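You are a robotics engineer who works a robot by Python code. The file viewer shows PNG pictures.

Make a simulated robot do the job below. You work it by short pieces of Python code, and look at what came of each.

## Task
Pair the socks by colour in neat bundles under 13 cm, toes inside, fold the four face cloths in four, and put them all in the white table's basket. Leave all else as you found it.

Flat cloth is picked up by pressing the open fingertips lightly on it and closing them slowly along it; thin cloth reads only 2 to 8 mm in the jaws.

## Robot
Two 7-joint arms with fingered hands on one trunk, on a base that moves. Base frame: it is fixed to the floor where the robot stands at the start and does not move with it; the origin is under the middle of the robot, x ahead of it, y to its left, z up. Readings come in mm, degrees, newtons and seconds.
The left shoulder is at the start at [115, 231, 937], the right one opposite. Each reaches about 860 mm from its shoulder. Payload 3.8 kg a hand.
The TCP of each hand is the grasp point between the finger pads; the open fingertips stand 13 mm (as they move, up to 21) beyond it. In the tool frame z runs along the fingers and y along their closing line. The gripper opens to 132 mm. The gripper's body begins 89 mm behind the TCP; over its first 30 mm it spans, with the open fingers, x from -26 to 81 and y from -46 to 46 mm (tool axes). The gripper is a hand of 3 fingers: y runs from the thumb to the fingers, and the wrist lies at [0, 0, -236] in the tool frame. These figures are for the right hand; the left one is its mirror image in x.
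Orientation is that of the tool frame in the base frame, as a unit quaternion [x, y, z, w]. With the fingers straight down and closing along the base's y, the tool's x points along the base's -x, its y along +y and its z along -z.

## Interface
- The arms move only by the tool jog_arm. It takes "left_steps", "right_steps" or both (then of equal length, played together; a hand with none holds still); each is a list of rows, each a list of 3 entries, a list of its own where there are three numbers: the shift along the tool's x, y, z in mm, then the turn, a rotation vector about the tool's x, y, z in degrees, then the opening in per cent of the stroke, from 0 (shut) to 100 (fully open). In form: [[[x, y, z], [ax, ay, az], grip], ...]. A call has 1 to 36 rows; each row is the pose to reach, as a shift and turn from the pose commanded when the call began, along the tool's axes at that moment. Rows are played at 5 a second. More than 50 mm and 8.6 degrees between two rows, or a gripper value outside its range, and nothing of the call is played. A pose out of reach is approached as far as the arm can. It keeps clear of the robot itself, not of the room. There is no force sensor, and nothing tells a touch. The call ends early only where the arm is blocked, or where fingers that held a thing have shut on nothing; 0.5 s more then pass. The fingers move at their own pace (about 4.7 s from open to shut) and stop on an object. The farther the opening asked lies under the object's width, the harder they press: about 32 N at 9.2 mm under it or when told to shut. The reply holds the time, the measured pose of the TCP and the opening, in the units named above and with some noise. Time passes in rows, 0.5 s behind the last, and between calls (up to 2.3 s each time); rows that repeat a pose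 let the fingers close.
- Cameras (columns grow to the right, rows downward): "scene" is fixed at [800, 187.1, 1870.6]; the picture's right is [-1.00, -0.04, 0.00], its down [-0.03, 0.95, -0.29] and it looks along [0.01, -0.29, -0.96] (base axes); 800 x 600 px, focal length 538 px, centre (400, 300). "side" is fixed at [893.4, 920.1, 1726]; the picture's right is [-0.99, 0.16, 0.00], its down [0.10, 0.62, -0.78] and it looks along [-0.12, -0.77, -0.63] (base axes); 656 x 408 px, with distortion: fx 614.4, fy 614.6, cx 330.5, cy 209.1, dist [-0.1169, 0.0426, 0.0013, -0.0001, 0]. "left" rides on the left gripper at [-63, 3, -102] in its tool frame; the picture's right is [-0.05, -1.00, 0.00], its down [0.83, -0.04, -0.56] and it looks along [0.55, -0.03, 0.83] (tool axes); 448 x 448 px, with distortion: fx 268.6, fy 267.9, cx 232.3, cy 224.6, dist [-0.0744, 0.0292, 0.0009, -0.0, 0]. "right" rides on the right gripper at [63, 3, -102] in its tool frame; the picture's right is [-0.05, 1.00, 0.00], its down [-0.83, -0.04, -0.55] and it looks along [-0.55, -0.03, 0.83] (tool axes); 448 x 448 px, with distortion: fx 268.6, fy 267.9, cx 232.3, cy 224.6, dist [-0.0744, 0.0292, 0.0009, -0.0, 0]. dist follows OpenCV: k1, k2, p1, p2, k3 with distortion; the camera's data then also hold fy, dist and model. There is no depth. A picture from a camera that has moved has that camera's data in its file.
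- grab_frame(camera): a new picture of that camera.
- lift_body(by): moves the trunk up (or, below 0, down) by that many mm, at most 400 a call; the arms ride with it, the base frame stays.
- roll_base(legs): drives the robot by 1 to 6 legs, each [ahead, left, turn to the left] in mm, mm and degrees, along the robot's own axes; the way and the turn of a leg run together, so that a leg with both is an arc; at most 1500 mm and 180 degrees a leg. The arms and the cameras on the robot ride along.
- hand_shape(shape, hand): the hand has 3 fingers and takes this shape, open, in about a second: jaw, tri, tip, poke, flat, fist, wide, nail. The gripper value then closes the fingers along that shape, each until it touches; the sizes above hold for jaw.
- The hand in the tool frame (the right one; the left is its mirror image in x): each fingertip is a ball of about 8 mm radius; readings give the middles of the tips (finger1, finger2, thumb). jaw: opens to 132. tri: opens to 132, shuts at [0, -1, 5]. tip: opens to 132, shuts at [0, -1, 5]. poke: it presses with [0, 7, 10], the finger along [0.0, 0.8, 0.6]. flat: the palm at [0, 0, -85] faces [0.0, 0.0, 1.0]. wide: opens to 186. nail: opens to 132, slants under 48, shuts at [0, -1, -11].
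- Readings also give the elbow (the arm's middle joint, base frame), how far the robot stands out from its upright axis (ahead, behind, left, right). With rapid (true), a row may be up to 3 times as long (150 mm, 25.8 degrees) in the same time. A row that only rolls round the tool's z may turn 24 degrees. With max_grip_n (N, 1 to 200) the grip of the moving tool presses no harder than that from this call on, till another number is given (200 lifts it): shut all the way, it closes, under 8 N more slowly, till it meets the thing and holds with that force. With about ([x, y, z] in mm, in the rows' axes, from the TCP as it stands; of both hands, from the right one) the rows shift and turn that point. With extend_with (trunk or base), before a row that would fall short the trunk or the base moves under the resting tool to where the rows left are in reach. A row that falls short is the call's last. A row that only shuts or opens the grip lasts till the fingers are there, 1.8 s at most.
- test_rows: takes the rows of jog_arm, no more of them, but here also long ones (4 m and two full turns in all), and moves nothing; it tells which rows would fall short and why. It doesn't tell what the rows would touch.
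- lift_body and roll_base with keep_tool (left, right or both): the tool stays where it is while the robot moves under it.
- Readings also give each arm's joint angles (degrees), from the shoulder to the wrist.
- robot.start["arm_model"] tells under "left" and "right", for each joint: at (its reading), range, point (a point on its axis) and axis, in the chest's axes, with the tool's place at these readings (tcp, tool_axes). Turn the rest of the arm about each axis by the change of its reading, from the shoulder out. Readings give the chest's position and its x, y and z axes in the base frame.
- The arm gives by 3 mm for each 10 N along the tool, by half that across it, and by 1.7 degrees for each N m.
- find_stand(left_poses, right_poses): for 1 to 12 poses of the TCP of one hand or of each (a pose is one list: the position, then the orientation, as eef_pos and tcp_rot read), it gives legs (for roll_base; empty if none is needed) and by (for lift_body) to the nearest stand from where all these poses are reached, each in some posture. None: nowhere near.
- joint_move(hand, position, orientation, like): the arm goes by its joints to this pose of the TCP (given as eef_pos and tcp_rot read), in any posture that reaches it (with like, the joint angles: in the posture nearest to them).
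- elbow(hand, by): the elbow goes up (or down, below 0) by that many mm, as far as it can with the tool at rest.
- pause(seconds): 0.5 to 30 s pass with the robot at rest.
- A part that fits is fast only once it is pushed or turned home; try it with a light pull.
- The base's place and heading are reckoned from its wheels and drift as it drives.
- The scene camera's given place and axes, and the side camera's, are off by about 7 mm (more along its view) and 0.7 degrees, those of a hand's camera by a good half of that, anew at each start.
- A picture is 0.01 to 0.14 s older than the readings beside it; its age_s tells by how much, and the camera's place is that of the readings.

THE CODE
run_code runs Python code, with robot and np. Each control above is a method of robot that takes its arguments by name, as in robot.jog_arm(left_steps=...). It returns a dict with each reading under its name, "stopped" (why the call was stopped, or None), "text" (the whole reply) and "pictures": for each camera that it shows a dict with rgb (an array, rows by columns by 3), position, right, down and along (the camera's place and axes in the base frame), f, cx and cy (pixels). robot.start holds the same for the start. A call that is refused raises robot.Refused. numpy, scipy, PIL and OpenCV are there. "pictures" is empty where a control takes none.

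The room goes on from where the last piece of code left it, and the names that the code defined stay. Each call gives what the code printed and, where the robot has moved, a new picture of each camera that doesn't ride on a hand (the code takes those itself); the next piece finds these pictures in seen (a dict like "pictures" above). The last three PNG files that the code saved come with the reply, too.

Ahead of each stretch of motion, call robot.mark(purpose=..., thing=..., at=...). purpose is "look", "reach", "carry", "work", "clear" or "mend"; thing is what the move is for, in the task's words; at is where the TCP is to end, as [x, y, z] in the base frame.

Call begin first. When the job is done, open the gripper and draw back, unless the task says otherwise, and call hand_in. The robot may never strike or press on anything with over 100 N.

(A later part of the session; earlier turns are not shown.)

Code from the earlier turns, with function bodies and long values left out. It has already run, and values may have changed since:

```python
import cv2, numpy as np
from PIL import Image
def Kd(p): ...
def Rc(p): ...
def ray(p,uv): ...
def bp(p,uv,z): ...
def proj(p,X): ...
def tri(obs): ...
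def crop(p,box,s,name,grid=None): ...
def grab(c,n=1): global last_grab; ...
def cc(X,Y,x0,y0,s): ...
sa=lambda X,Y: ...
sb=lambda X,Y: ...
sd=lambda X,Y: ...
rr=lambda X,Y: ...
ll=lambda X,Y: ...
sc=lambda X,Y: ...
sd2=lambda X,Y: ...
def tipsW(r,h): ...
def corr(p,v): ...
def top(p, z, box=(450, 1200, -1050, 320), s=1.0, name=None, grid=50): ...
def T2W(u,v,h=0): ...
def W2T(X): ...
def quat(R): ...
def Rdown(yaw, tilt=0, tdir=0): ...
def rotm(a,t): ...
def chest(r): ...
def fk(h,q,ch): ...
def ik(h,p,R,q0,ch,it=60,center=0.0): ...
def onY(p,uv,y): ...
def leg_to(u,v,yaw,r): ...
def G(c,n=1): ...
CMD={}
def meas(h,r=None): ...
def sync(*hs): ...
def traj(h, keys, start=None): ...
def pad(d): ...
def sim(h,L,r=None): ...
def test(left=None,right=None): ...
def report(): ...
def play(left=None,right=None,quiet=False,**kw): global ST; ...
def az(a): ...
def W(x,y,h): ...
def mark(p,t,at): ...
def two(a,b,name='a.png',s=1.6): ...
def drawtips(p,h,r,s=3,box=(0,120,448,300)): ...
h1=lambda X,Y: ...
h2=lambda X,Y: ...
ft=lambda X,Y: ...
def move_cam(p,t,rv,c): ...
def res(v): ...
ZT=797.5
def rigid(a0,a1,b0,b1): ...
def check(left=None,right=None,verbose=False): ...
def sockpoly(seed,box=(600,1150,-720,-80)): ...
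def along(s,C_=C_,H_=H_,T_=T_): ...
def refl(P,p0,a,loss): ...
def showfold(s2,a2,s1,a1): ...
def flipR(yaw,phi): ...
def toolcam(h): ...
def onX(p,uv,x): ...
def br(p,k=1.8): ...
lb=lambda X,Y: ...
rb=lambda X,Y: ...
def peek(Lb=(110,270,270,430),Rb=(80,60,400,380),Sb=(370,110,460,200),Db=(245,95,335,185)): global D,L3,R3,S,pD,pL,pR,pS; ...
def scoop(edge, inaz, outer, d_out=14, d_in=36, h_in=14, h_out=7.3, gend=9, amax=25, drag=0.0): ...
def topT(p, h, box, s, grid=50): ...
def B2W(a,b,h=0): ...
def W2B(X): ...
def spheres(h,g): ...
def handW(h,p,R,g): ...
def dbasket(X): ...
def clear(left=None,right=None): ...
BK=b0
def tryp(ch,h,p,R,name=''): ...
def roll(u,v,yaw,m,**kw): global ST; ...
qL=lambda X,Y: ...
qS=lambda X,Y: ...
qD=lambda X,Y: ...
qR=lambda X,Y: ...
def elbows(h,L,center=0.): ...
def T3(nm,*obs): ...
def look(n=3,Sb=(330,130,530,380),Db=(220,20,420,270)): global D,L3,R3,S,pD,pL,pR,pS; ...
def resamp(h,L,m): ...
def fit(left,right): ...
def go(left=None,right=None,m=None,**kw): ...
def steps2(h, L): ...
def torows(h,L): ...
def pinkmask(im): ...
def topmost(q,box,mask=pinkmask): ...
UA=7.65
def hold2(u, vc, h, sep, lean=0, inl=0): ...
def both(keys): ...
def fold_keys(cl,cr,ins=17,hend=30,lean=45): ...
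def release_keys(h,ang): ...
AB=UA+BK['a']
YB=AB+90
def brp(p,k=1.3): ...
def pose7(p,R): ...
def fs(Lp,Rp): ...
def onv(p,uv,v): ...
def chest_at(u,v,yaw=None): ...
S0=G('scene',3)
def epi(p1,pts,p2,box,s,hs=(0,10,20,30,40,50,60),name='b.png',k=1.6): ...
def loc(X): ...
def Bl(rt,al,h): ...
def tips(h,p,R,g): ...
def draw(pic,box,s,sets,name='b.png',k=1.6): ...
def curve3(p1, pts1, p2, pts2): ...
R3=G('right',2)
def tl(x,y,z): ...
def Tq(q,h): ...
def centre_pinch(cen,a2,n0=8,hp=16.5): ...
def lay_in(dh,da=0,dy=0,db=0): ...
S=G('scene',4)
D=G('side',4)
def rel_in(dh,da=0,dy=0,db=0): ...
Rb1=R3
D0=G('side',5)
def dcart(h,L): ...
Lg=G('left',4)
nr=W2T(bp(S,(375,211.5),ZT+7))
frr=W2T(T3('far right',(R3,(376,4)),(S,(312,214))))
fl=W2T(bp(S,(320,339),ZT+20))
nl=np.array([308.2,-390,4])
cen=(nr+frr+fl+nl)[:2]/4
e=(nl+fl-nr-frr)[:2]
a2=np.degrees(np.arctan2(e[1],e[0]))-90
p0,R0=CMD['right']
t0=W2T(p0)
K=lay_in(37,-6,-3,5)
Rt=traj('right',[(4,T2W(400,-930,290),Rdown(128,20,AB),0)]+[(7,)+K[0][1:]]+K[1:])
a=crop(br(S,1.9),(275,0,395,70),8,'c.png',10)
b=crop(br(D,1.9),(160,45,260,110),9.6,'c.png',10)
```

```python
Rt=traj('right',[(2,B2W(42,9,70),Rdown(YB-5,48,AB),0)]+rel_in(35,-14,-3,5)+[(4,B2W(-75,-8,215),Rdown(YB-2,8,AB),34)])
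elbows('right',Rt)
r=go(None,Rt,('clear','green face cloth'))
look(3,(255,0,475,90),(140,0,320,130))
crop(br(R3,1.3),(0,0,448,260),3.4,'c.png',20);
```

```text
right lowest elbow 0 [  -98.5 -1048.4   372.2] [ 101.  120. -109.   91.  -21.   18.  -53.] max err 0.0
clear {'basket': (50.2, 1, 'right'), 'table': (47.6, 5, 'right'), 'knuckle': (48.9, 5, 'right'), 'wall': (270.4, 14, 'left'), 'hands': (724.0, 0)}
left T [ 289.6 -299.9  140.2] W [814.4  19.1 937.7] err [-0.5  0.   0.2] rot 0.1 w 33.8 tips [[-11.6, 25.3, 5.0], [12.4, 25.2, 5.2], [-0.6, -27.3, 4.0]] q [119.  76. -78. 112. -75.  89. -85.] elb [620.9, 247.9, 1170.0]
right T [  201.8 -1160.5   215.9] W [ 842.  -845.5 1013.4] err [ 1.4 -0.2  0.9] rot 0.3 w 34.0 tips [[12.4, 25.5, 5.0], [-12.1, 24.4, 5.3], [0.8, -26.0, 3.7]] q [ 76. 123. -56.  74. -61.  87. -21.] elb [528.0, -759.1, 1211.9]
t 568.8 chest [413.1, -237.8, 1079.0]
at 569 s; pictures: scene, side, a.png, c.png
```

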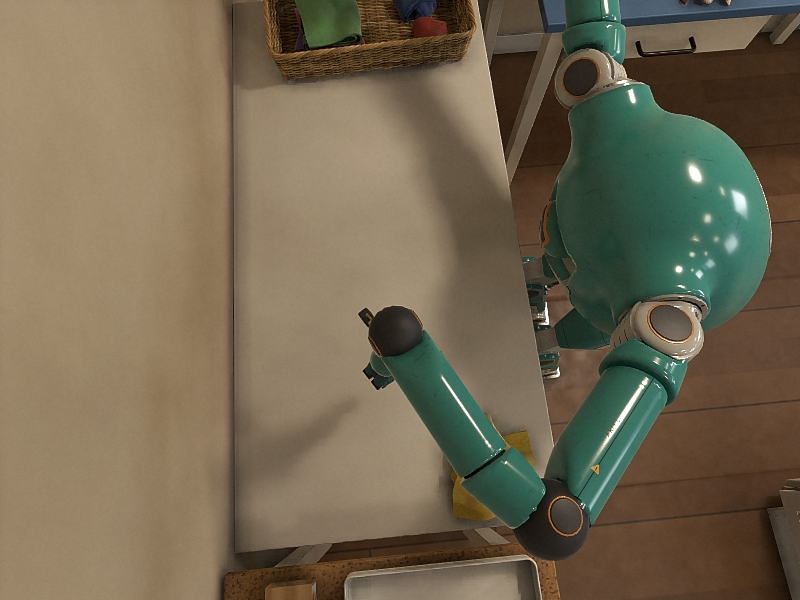

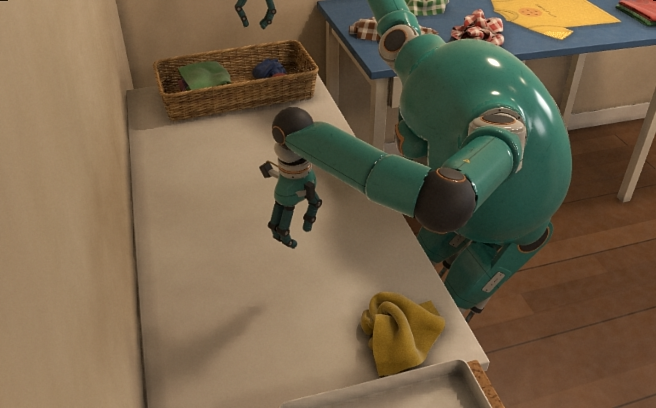

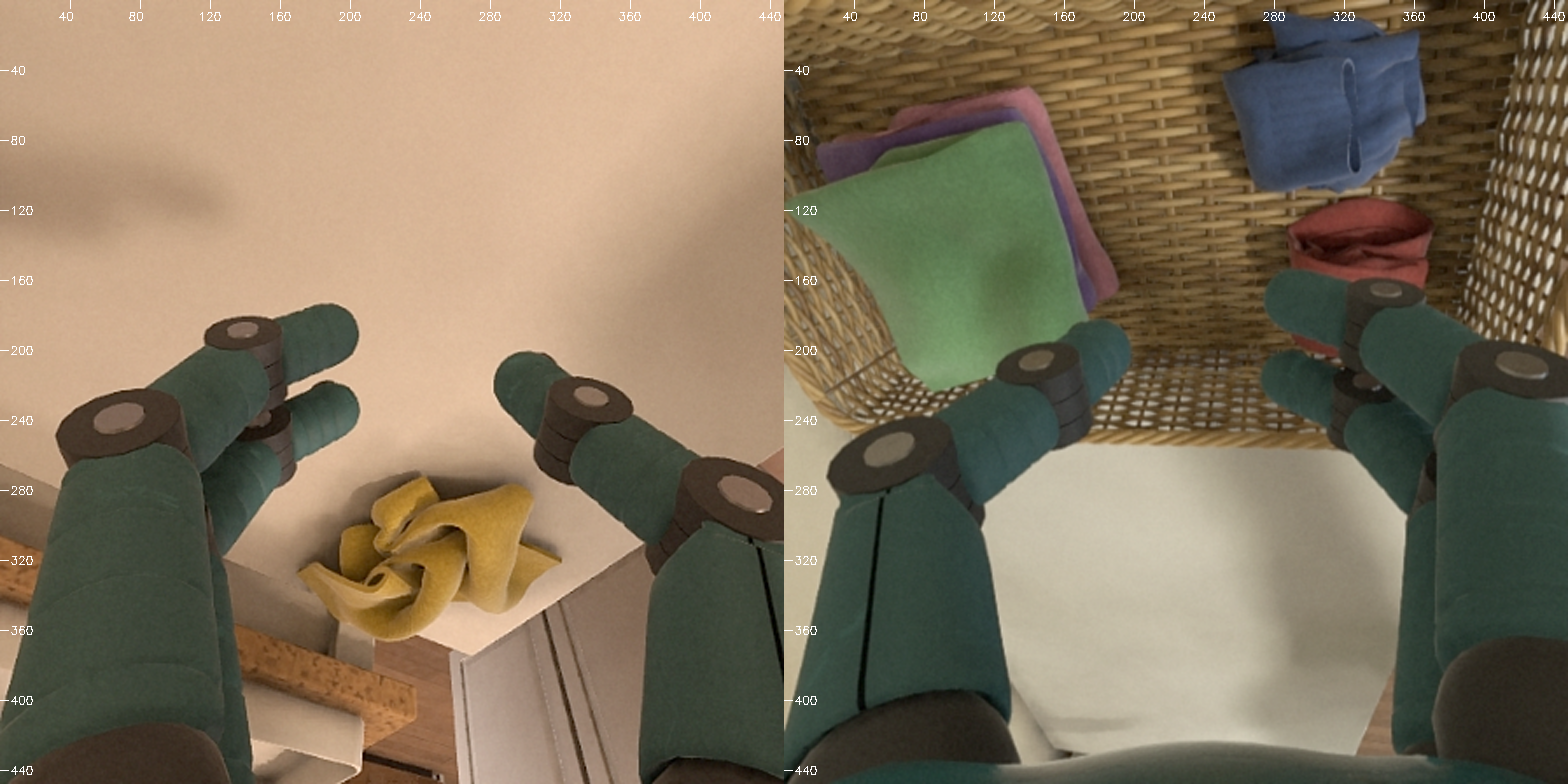

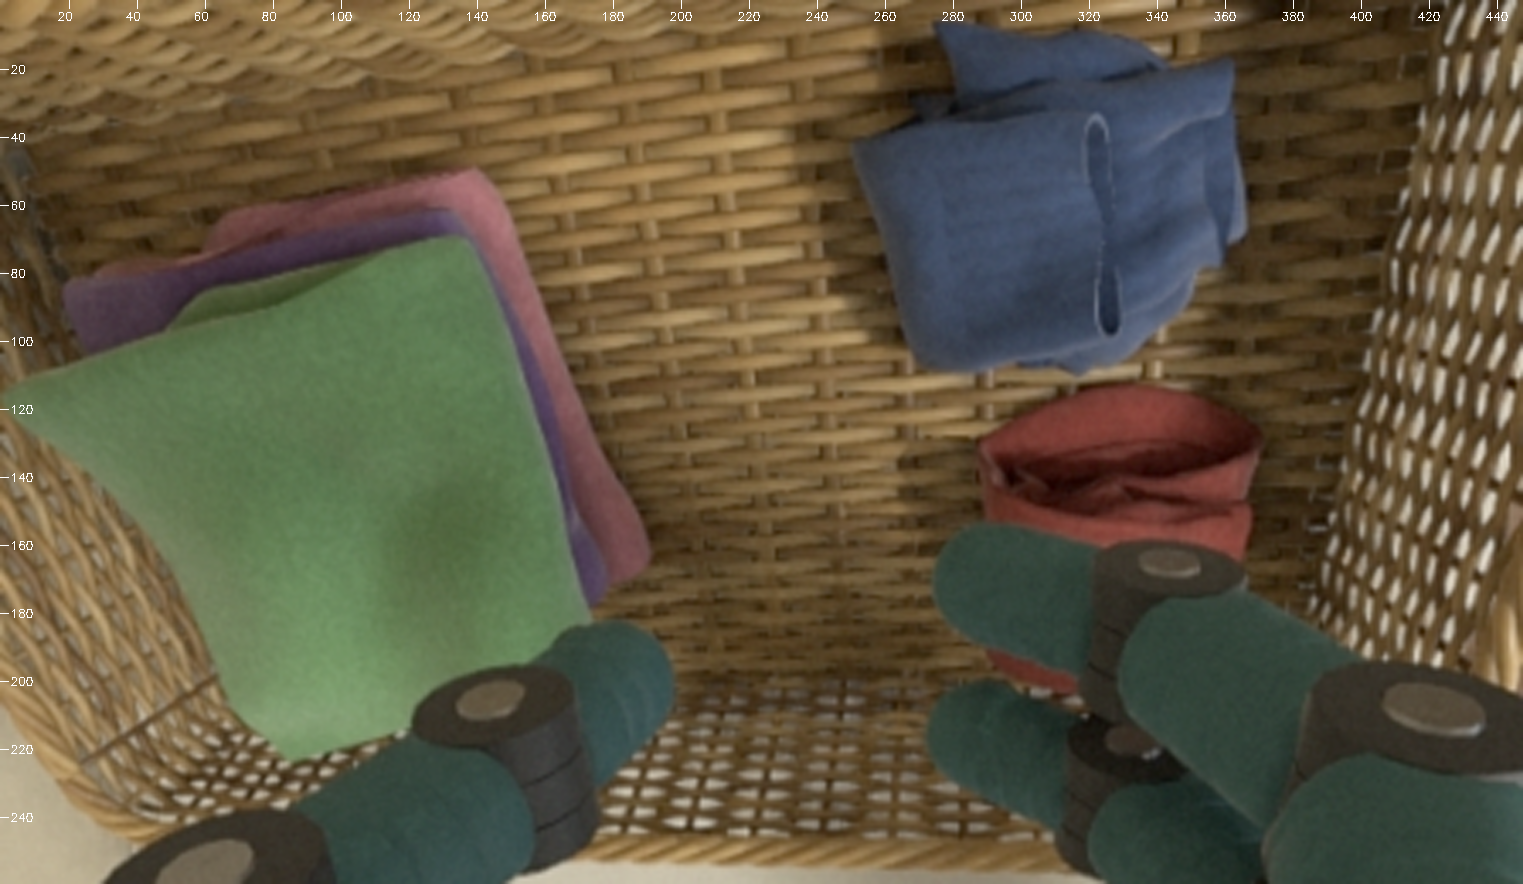

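```python
Rb2=G('right',8); S=G('scene',5); D=G('side',5)
crop(br(Rb2,1.9),(235,0,385,125),9,'a.png',10)
a=crop(br(S,2.2),(385,0,455,45),12,'b.png',10); b=crop(br(D,2.2),(240,48,300,86),14,'b.png',10); Image.fromarray(np.vstack([a,b])).save('b.png')
crop(br(Rb1,1.9),(280,0,420,60),9,'c.png',10)
print(W2B(T3('green far right',(Rb2,(0,118)),(D,(176.5,69)))))
print(W2B(T3('green far left',(Rb2,(84,223)),(S,(308,45)))))
```

```text
green far right [1086. -829.] h 94 [2.1, 2.1]
[169.2 -34.8  94.5]
green far left [1039. -707.] h 83 [4.2, 4.2]
[144.1  93.8  83.1]
at 569 s; pictures: a.png, b.png, c.png
```

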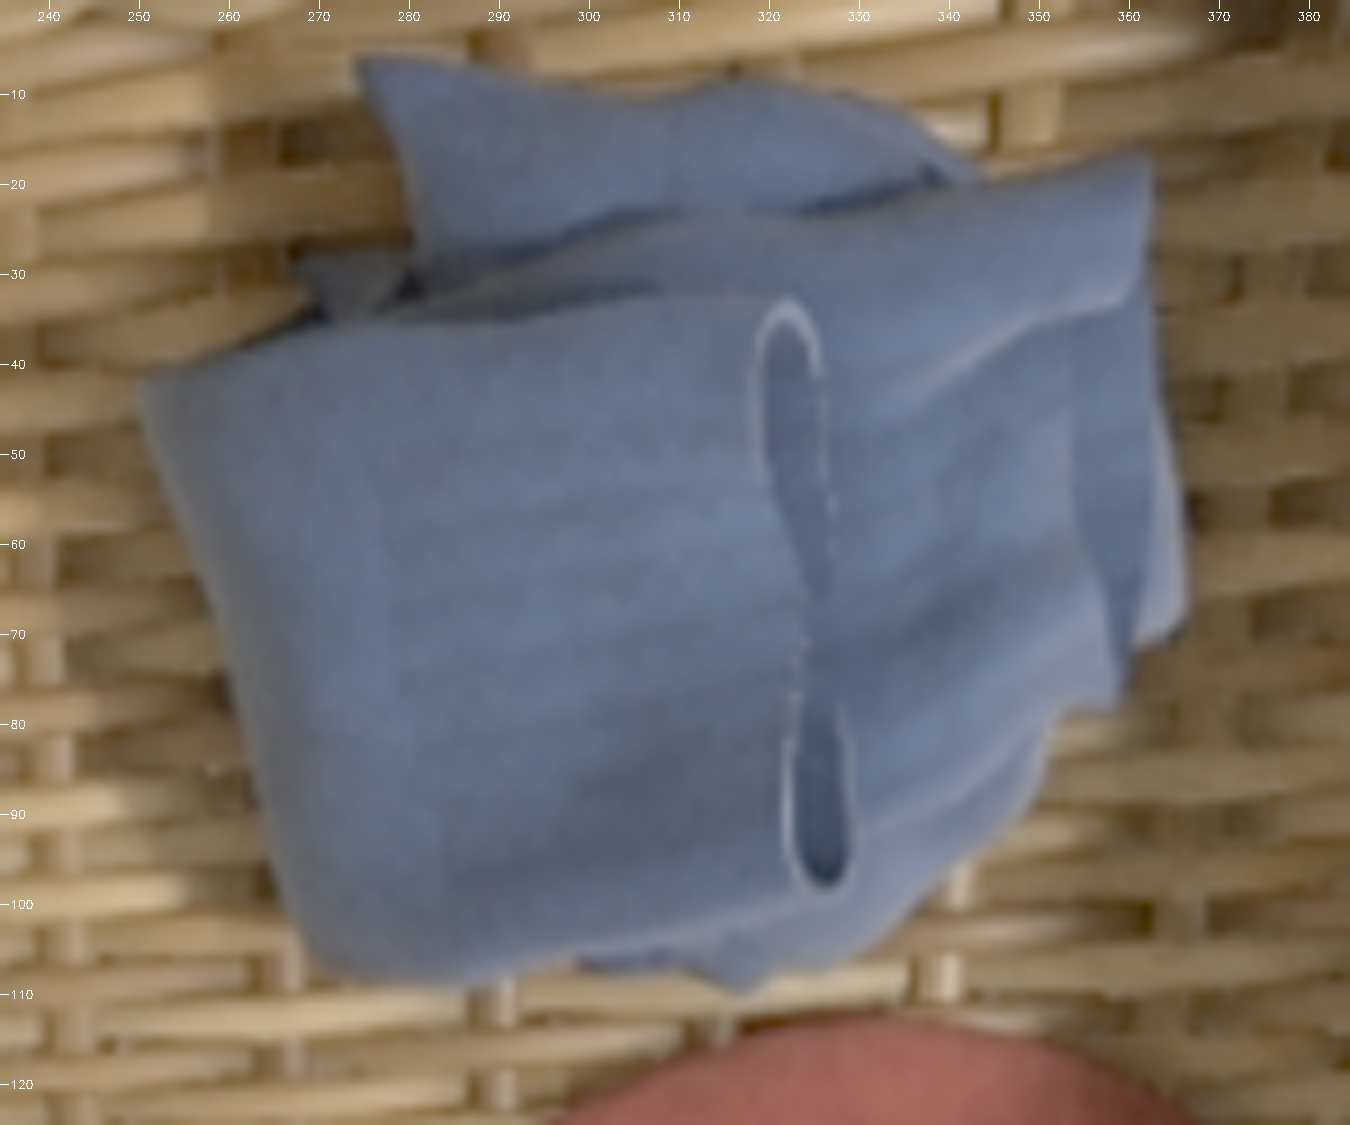

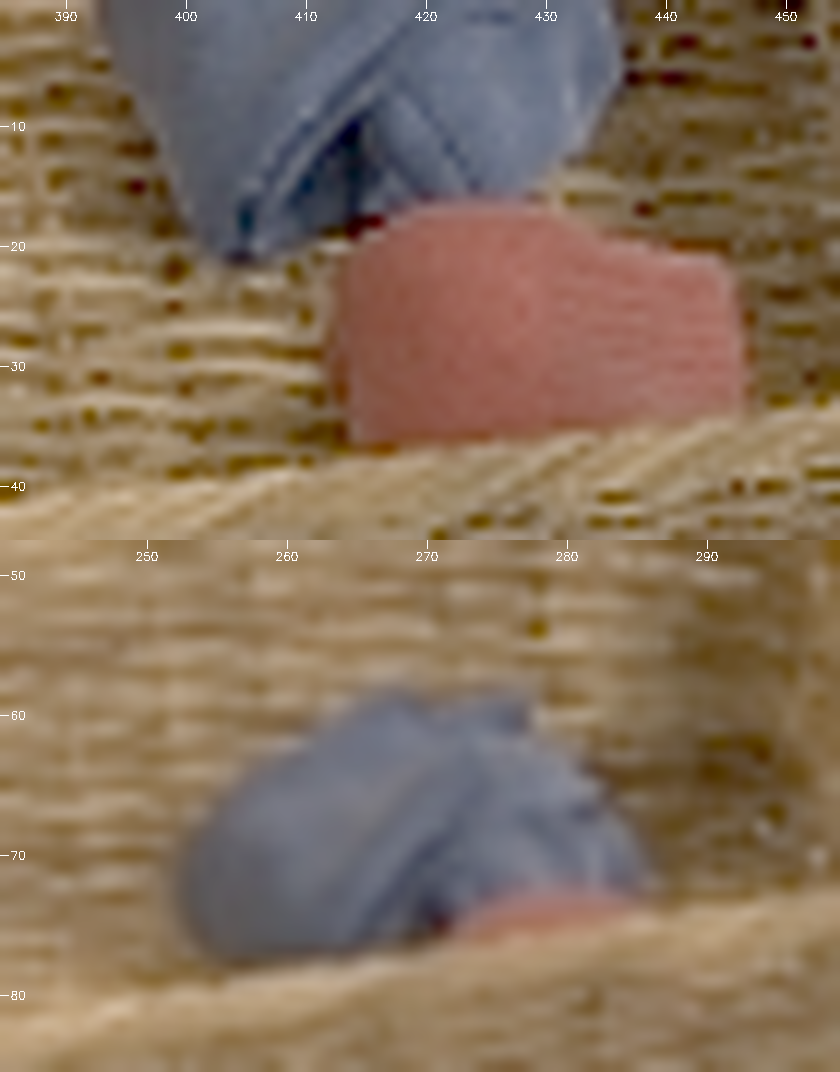

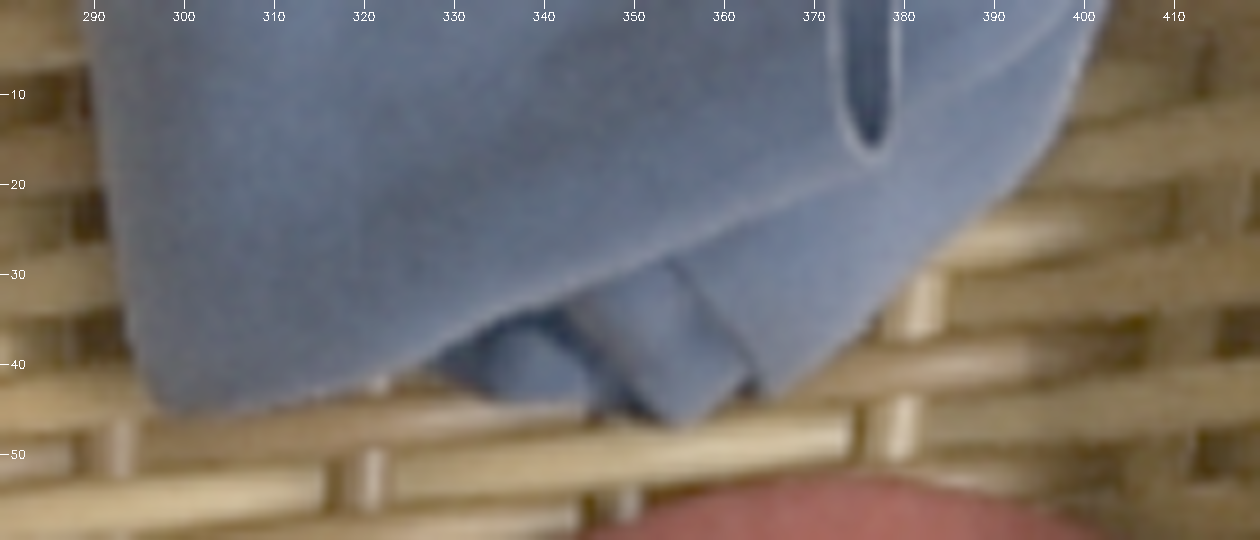

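```python
P=[W2B(bp(Rb2,uv,ZT+h)) for uv,h in [((275,6),30),((362,17),55),((251,42),35),((272,108),25),((366,68),25),((317,109),25),((322,33),65),((326,98),65)]]
print(np.round(P)); P=np.array(P); d=np.linalg.norm(P[:,None]-P[None],axis=2); print(d.max(),np.unravel_index(d.argmax(),d.shape))
print(W2B(T3('cuff',(Rb2,(326,98)),(Rb1,(376,17)))),W2B(T3('corner',(Rb2,(272,108)),(Rb1,(298,45)))),W2B(T3('nub',(Rb2,(317,109)),(Rb1,(355,47)))))
pics=[k for k,v in list(globals().items()) if isinstance(v,dict) and 'rgb' in v]
print([(k,globals()[k]['rgb'].shape[0],np.round(globals()[k]['position']).tolist()) for k in pics])
```

```text
[[ -90.  -95.   30.]
 [-156.  -80.   55.]
 [ -69.  -70.   35.]
 [ -86.  -10.   25.]
 [-173.  -42.   25.]
 [-131.   -7.   25.]
 [-126.  -72.   65.]
 [-133.  -24.   65.]]
108.61881186454522 (np.int64(2), np.int64(4))
cuff [ 787. -871.] h 65 [0.2, 0.2]
corner [ 832. -850.] h 21 [2.3, 2.3]
nub [ 784. -853.] h 17 [0.3, 0.3]
[-132.4  -24.3   65.1] [-84.  -10.7  21. ] [-132.    -5.9   17.4]
[('S', 600, [799.0, 193.0, 1877.0]), ('D', 408, [892.0, 920.0, 1723.0]), ('L0', 448, [521.0, 83.0, 1232.0]), ('L1', 448, [908.0, -348.0, 1236.0]), ('R1', 448, [664.0, -680.0, 1289.0]), ('S0', 600, [799.0, 193.0, 1877.0]), ('L2', 448, [1000.0, -76.0, 980.0]), ('R2', 448, [888.0, -407.0, 991.0]), ('L3', 448, [864.0, -24.0, 1039.0]), ('R3', 448, [835.0, -907.0, 1116.0]), ('D0', 408, [892.0, 920.0, 1723.0]), ('Rb1', 448, [853.0, -849.0, 1105.0]), ('Lg', 448, [804.0, 212.0, 987.0]), ('Rg', 448, [825.0, 114.0, 1013.0]), ('R4', 448, [801.0, -432.0, 938.0]), ('Lold', 448, [736.0, 26.0, 1098.0]), ('La', 448, [731.0, 70.0, 972.0]), ('Rold', 448, [856.0, -490.0, 1051.0]), ('Lp1', 448, [785.0, 136.0, 1088.0]), ('Lp2', 448, [1036.0, 155.0, 991.0]), ('Rp2', 448, [922.0, -118.0, 994.0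]), ('Rb2', 448, [835.0, -907.0, 1116.0])]
at 569 s; pictures: none, as the robot has not moved
```

```python
a=crop(br(S,1.9),(275,0,395,70),10,'c.png',10); b=crop(br(D,1.9),(160,45,260,110),12,'c.png',10); Image.fromarray(np.vstack([a,b])).save('c.png')
def topB(p,h,box,s):
    t=np.radians(UA+BK['a']); Rm=np.array([[np.cos(t),np.sin(t),0],[-np.sin(t),np.cos(t),0],[0,0,1]]); q=dict(p); q['position']=W2B(np.array(p['position'])); q['right'],q['down'],q['along']=Rc(p)@Rm.T
    return top(q,h,box,s,None,50)[0]
Image.fromarray(np.hstack([topB(brp(Rb2),22,(-240,240,-140,140),2.2),topB(brp(Rb1),22,(-240,240,-140,140),2.2)])).save('a.png')
```

```text
at 569 s; pictures: c.png, a.png
```

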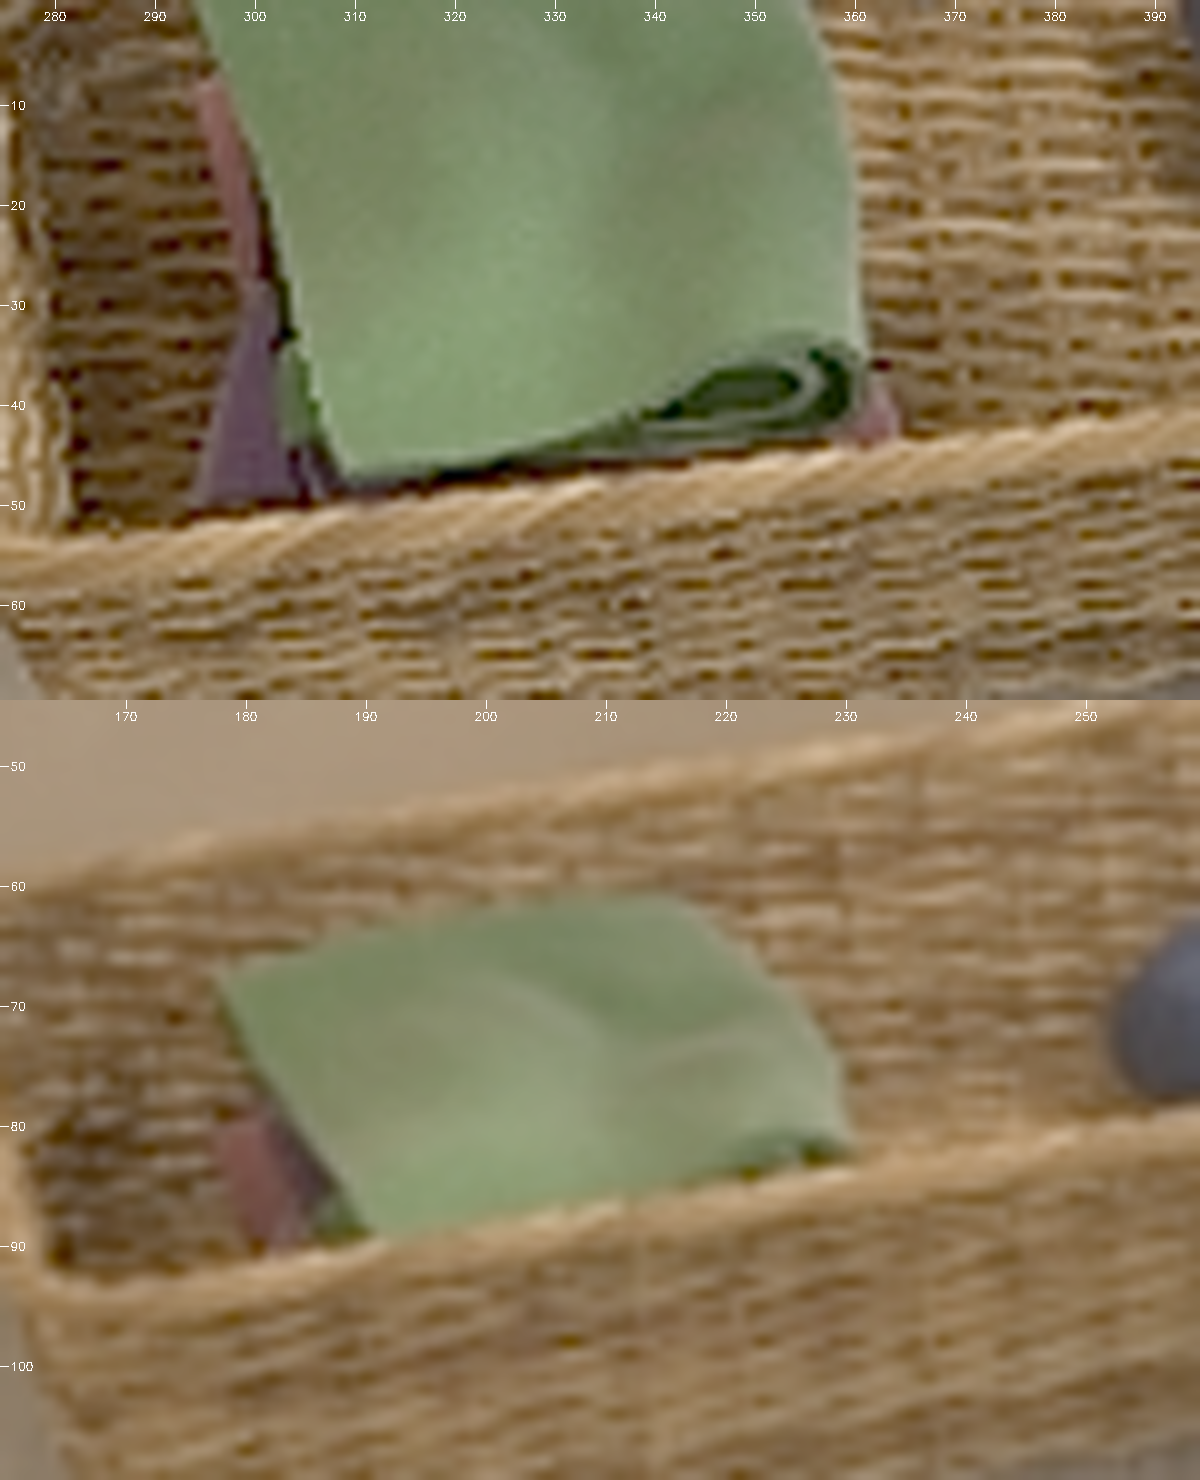

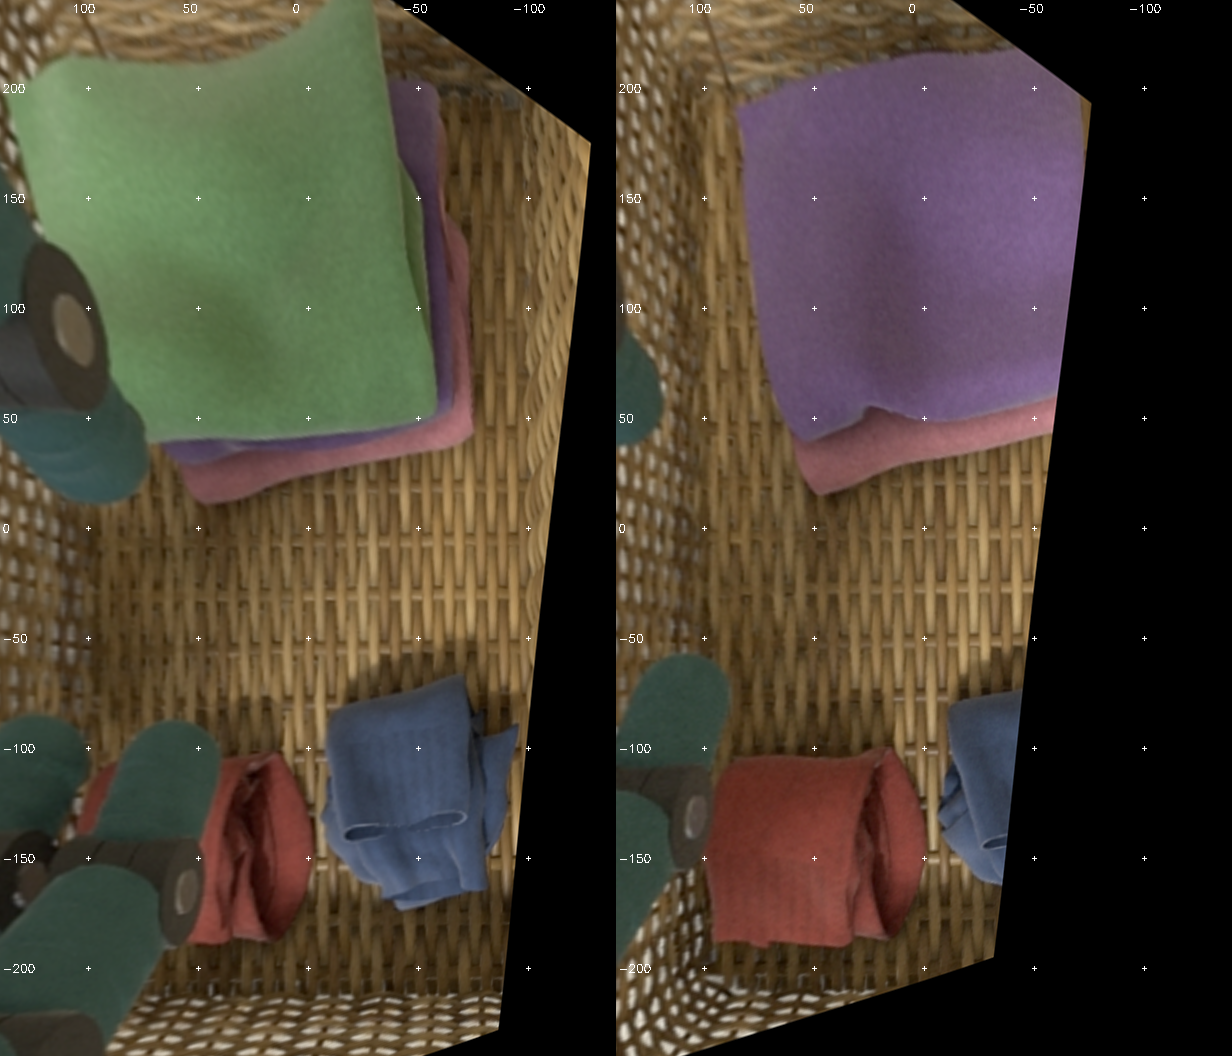

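```python
print(W2B(T3('near right',(Rb2,(134,70)),(D,(216,61.5)))))
print(W2B(T3('near left top',(S,(357,33.5)),(D,(227,80.5)))))
print(W2B(T3('far left',(Rb2,(84,223)),(S,(309,47)))))
print(W2B(T3('far right',(Rb2,(0,118)),(D,(177.5,67.5)))))
print(W2B(T3('purple far right',(Rb2,(19,84)),(D,(181,77)))))
print(W2B(T3('red top corner',(Rb2,(371,130)),(Rb1,(417,68)))),W2B(T3('red top corner2',(Rb2,(288,131)),(Rb1,(317,79)))))
for q in [(0,116,100),(0,126,100),(0,116,90)]: print(q,proj(Rb2,B2W(*q)),proj(S,B2W(*q)),proj(D,B2W(*q)))
```

```text
near right [ 959. -880.] h 83 [10.1, 10.1]
[ 35.6 -62.5  82.7]
near left top [ 934. -742.] h 88 [1.9, 1.9]
[35.6 77.7 88.2]
far left [1038. -705.] h 81 [2.2, 2.2]
[144.1  95.7  80.6]
far right [1082. -830.] h 98 [2.4, 2.4]
[165.2 -35.4  98.3]
purple far right [1081. -853.] h 58 [2.3, 2.3]
[160.8 -57.9  58.2]
red top corner [ 728. -843.] h 27 [1.6, 1.6]
red top corner2 [ 808. -823.] h 2 [0.7, 0.7]
[-185.    14.2   27.3] [-103.    19.8    2. ]
(0, 116, 100) [192.8 248.4] [373.5  41.2] [241.9  80.8]
(0, 126, 100) [194.4 255.3] [374.1  44.8] [242.7  82.3]
(0, 116, 90) [195.1 242.8] [373.7  44.5] [242.2  83.9]
at 569 s; pictures: none, as the robot has not moved
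```

```python
Ly=G('left',8)
a=crop(br(Ly,1.3),(160,260,330,375),6.5,'a.png',10)
b=crop(br(Lg,1.3),(320,0,448,220),4.4,'b.png',10); c=crop(br(S0,1.4),(440,405,545,530),968/125,'b.png',10); Image.fromarray(np.hstack([b[:967],c[:967]])).save('b.png')
X=T3('Y1',(Lg,(348,182)),(Ly,(171,325)),(S0,(453,516)),(D0,(379,376))); print(W2T(X))
hm=curve3(Lg,[(356,162),(365,145),(378,130),(395,116),(420,97),(445,80)],D0,[(379,376),(375.5,360),(373,345),(373,330),(375,314)])
```

```text
Y1 [699. 280.] h 3 [1.2, 1.4, 1.5, 1.7]
[210.2 -25.8   2.6]
(356, 162) [204.9 -38.8  -7.6] [0.0, 0.0]
(365, 145) [202.8 -52.9  -6.2] [0.1, 0.1]
(378, 130) [202.3 -66.8   4.4] [0.0, 0.0]
(395, 116) [201.9 -78.9  17.9] [0.0, 0.0]
(420, 97) [198.8 -92.   30.2] [0.0, 0.0]
(445, 80) [ 196.  -101.6   40.4] [0.1, 0.1]
at 569 s; pictures: a.png, b.png
```

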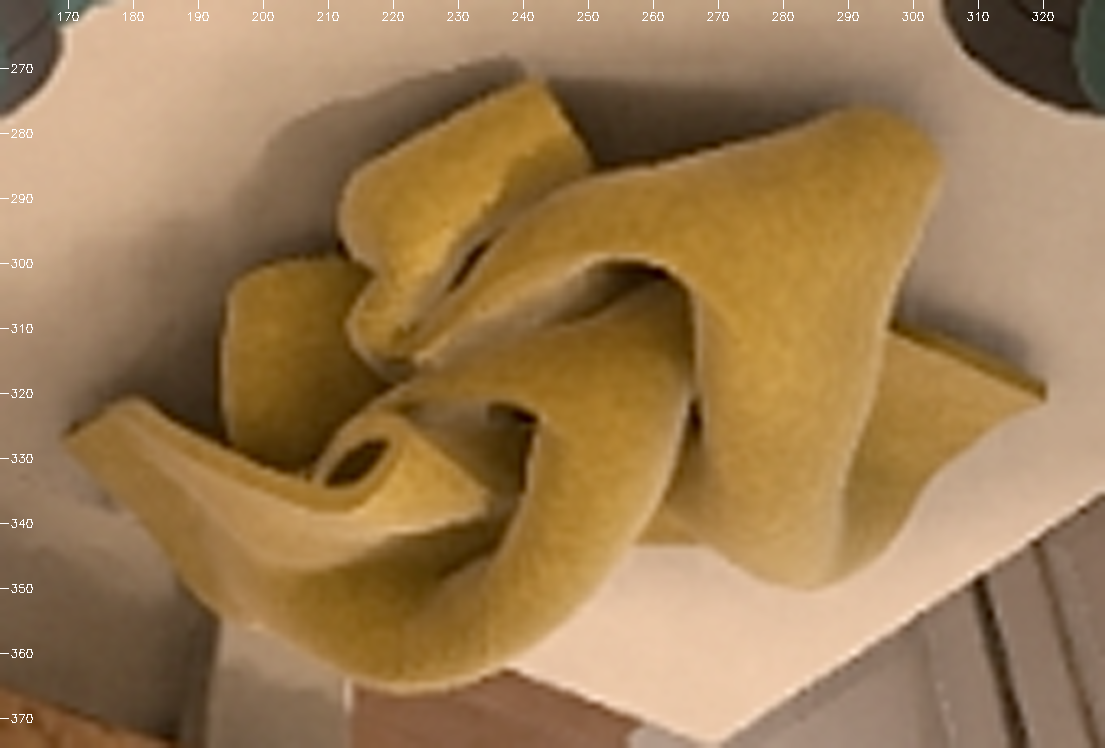

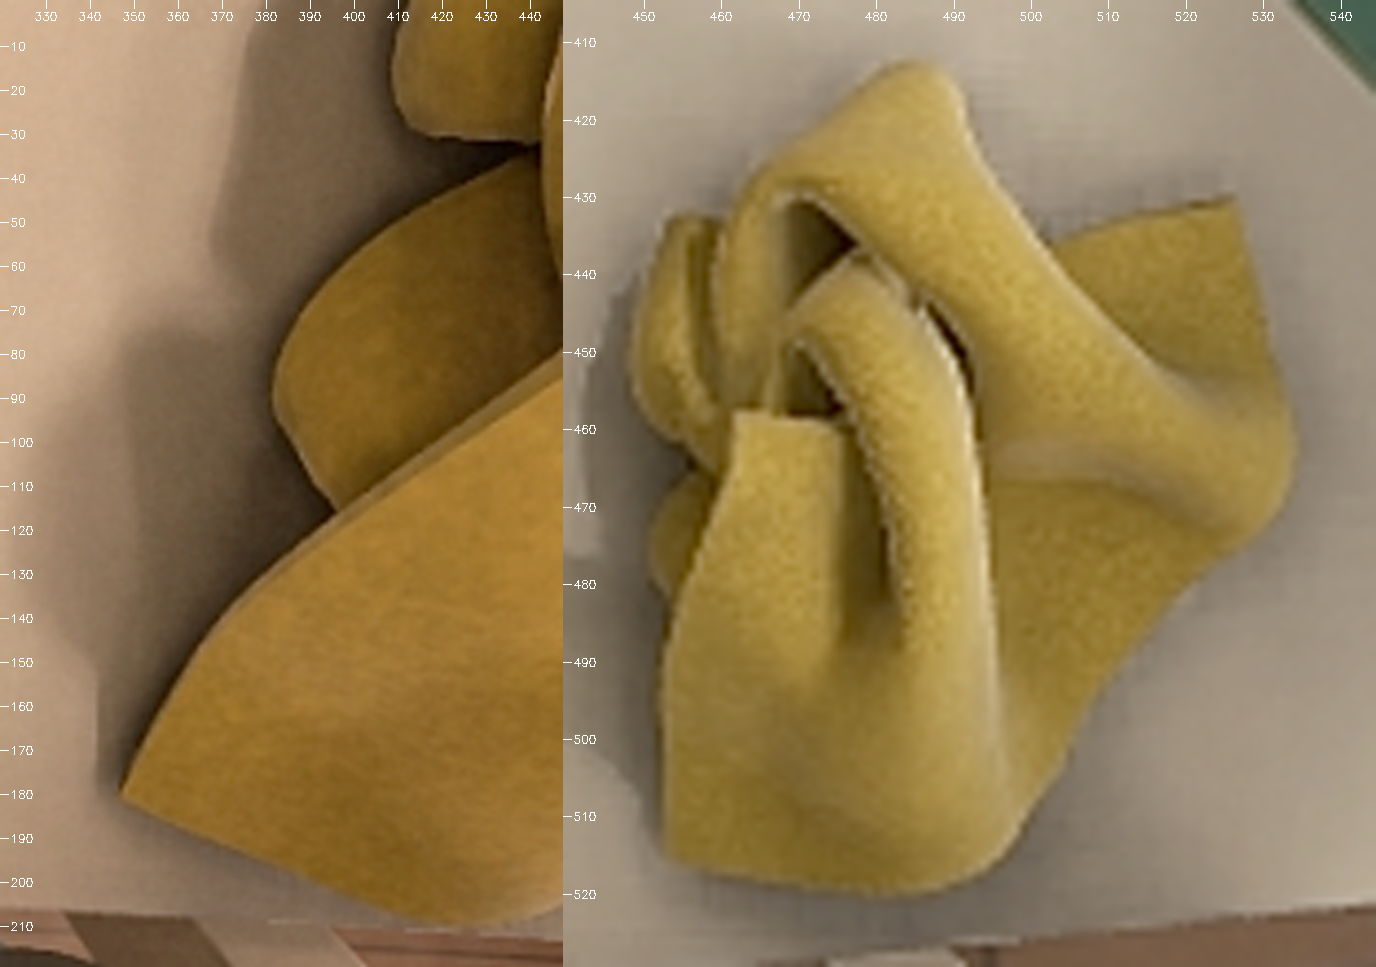

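```python
Lt=traj('left',[(7,T2W(235,-170,135),Rdown(-25),30),(8,T2W(188,-52,88),Rdown(-1),30)])
Rt=traj('right',[(7,T2W(262,-880,245),Rdown(100,30,90),34),(8,T2W(300,-650,215),Rdown(100,58,100),34)])
Lt,Rt=fit(Lt,Rt); print(dcart('left',Lt))
elbows('left',Lt);elbows('right',Rt)
r=go(Lt,Rt,('reach','yellow face cloth','left'))
Ly2=G('left',4); crop(br(Ly2,1.3),(100,40,448,330),3.6,'a.png',20);
```

```text
39.9
left lowest elbow 0 [119.1 -39.1 372.9] [119.  78. -79. 113. -75.  89. -82.] max err 0.0
right lowest elbow 14 [   64.7 -1017.7   294.8] [ 81.  85. -42. 105. -38.  64.  30.] max err 0.0
clear {'basket': (114.8, 2, 'right'), 'table': (75.0, 14, 'left'), 'knuckle': (93.0, 14, 'left'), 'wall': (254.8, 14, 'right'), 'hands': (535.9, 14)}
left T [187.7 -51.7  88. ] W [680.4 251.5 885.5] err [-0.3  0.2 -0. ] rot 0.2 w 29.2 tips [[-11.5, 23.4, 4.5], [11.9, 22.9, 4.6], [0.3, -24.5, 3.8]] q [108. 119. -88. 121. -77.  78. -74.] elb [392.2, 310.2, 1177.1]
right T [ 300.6 -650.6  215.6] W [ 872.  -327.  1013.1] err [ 0.6 -0.5  0.6] rot 0.2 w 34.0 tips [[12.4, 25.5, 5.0], [-12.1, 24.4, 5.3], [0.8, -26.0, 3.7]] q [ 83.  86. -45. 104. -36.  64.  28.] elb [686.0, -721.9, 1096.8]
t 572.2 chest [413.1, -237.8, 1078.7]
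at 572 s; pictures: scene, side, a.png
```

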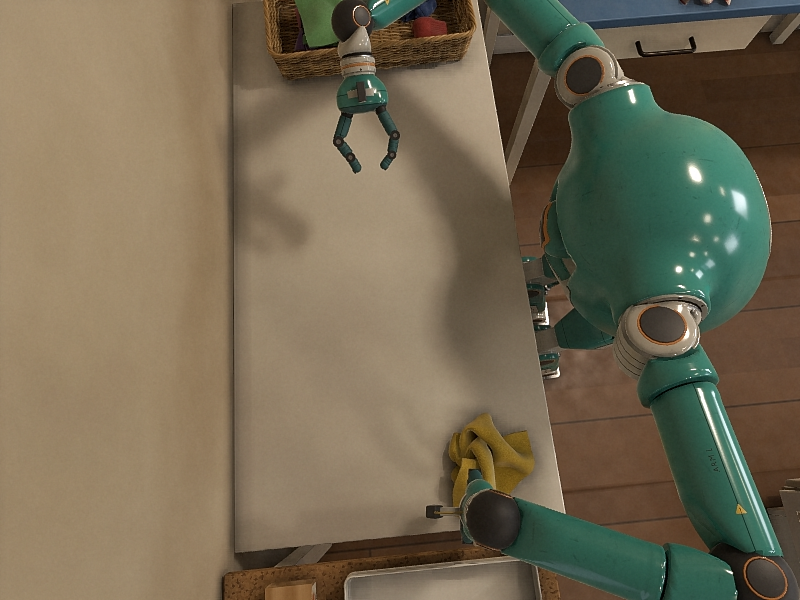

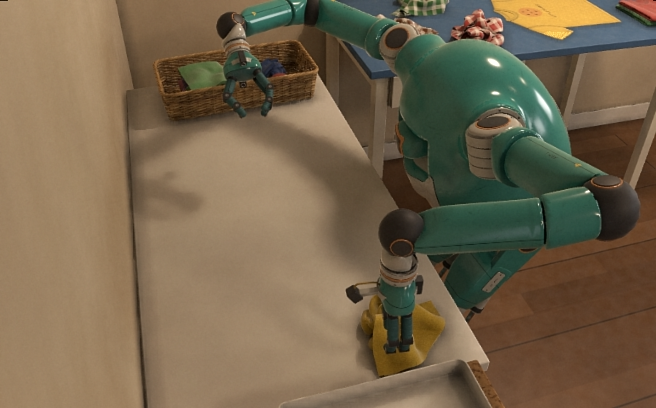

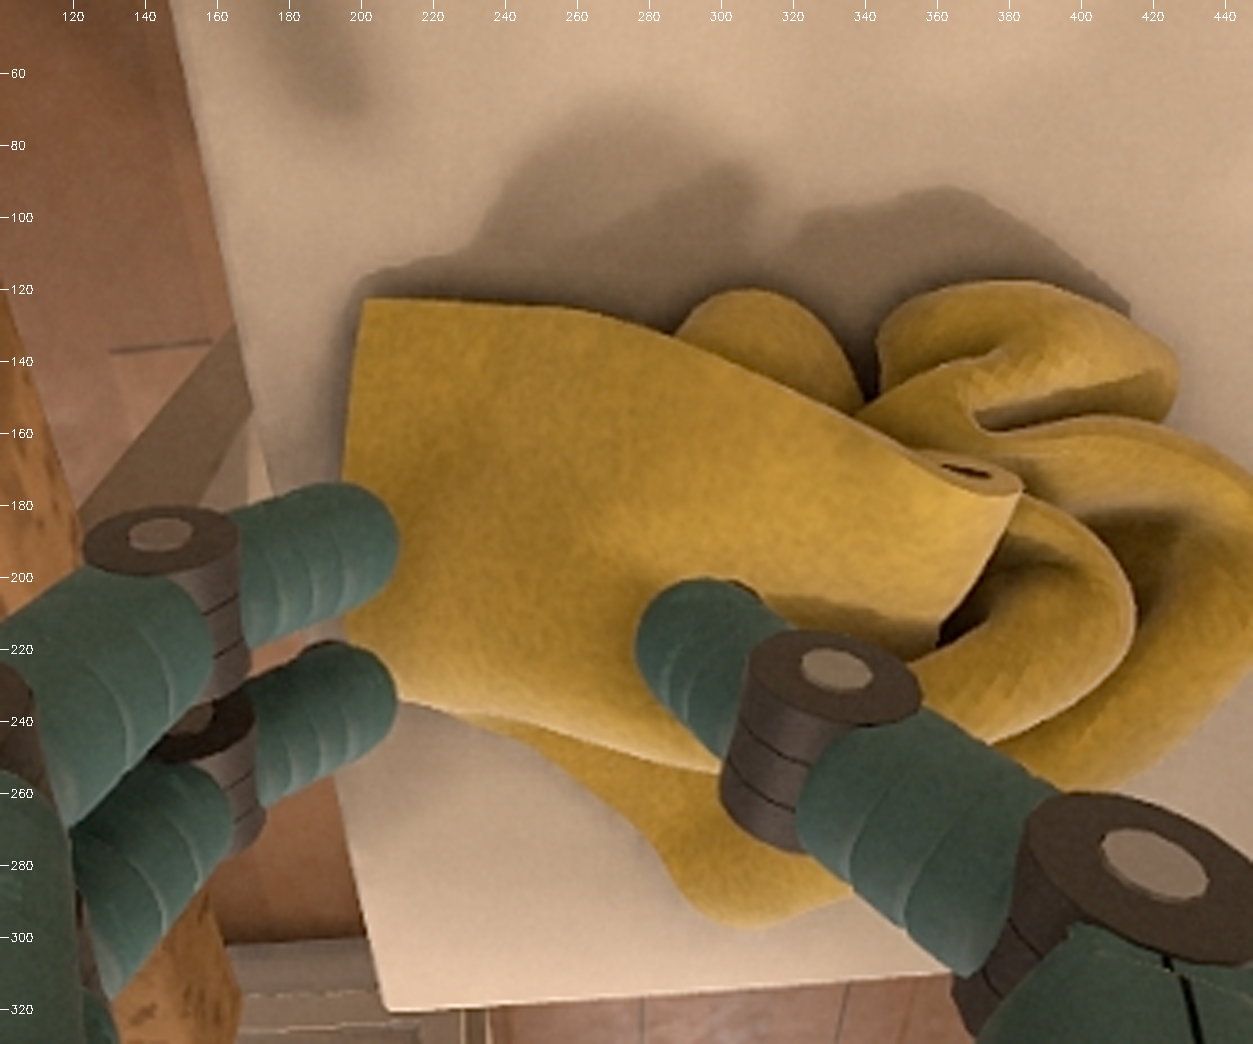

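```python
X=T3('Y1',(Lg,(348,182)),(Ly,(171,325)),(Ly2,(201.5,122.5))); print(W2T(X))
hm=curve3(Ly2,[(220,123),(240,124),(260,126),(275,129),(290,134),(320,147)],Lg,[(348,182),(356,162),(365,145),(378,130),(395,116),(420,97),(445,80)])
hm=curve3(Ly2,[(199,140),(196,160),(195,175)],Lg,[(348,182),(370,191),(390,200),(410,208),(430,211)])
for uv in [(201.5,122.5),(196,160),(260,126)]: print(uv,W2T(bp(Ly2,uv,ZT+7)))
pl=T2W(187,-52.5,16); Rl=Rdown(-1,1.4,89)
draw(Ly2,(170,90,350,230),6,[((0,255,255),tips('left',pl,Rl,31),8)],'b.png',1.3)
```

```text
Y1 [703. 278.] h 5 [1.3, 1.1, 1.4]
[213.5 -28.2   4.7]
(220, 123) [214.8 -41.2  11.1] [0.0, 0.0]
(240, 124) [213.1 -53.9  12. ] [0.0, 0.0]
(260, 126) [212.1 -66.1  18.3] [0.0, 0.0]
(275, 129) [211.2 -74.4  25.1] [0.0, 0.0]
(290, 134) [209.3 -82.1  31.7] [0.1, 0.1]
(320, 147) [203.9 -96.7  43.5] [0.0, 0.0]
(199, 140) [204.9 -25.8   9.8] [0.0, 0.0]
(196, 160) [191.9 -21.8  11.5] [0.0, 0.0]
(195, 175) [183.5 -20.3  17.7] [0.0, 0.0]
(201.5, 122.5) [215.4 -28.9   7. ]
(196, 160) [190.3 -21.    7. ]
(260, 126) [209.3 -67.    7. ]
at 572 s; pictures: b.png
```

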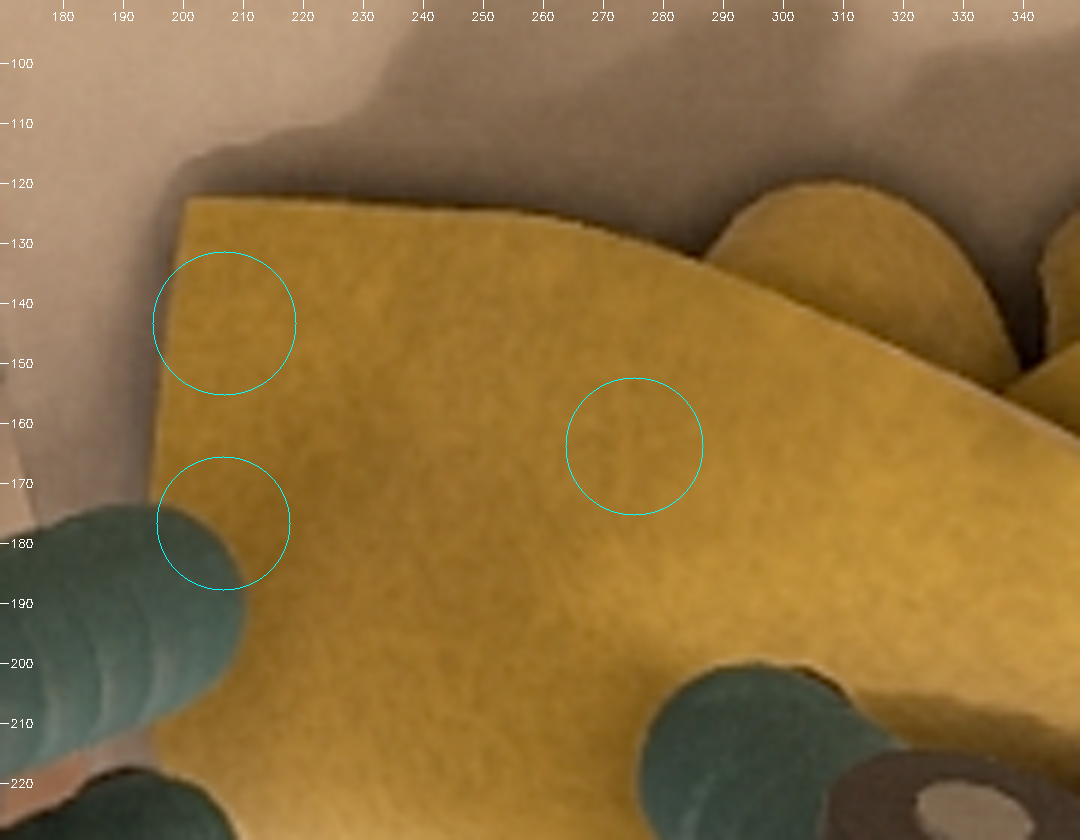

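```python
Rl=Rdown(-8,1.4,82); pl=T2W(187.5,-50.5,14.5)
Lt=traj('left',[(4,T2W(187.5,-50.5,36),Rl,31),(4,pl,Rl,31)])+[(pl,Rl,float(g)) for g in (31,27.8,24.6,21.4,18.2,15)]
print(dcart('left',Lt))
r=go(Lt,None,('reach','yellow face cloth','left'))
peek((130,100,350,320),(200,40,420,260),(430,400,550,520),(340,280,450,390))
```

```text
16.3
clear {'basket': (252.4, 0, 'right'), 'table': (0.9, 7, 'left'), 'knuckle': (18.6, 7, 'left'), 'wall': (254.8, 13, 'right'), 'hands': (538.3, 0)}
left T [187.4 -50.2  16.7] W [679.9 253.  814.2] err [-0.2  0.3  2.2] rot 0.3 w 14.8 tips [[-12.0, 11.4, 3.7], [12.2, 12.6, 3.7], [-0.7, -10.8, 1.5]] q [100. 115. -93. 122. -85.  66. -77.] elb [414.0, 313.1, 1169.9]
right T [ 300.4 -650.6  215.6] W [ 871.8 -327.  1013.1] err [ 0.4 -0.5  0.6] rot 0.2 w 34.0 tips [[12.4, 25.5, 5.0], [-12.1, 24.4, 5.3], [0.8, -26.0, 3.7]] q [ 83.  86. -45. 104. -36.  64.  29.] elb [687.0, -721.9, 1097.0]
t 576.2 chest [412.8, -238.1, 1078.7]
at 576 s; pictures: scene, side, a.png, b.png
```

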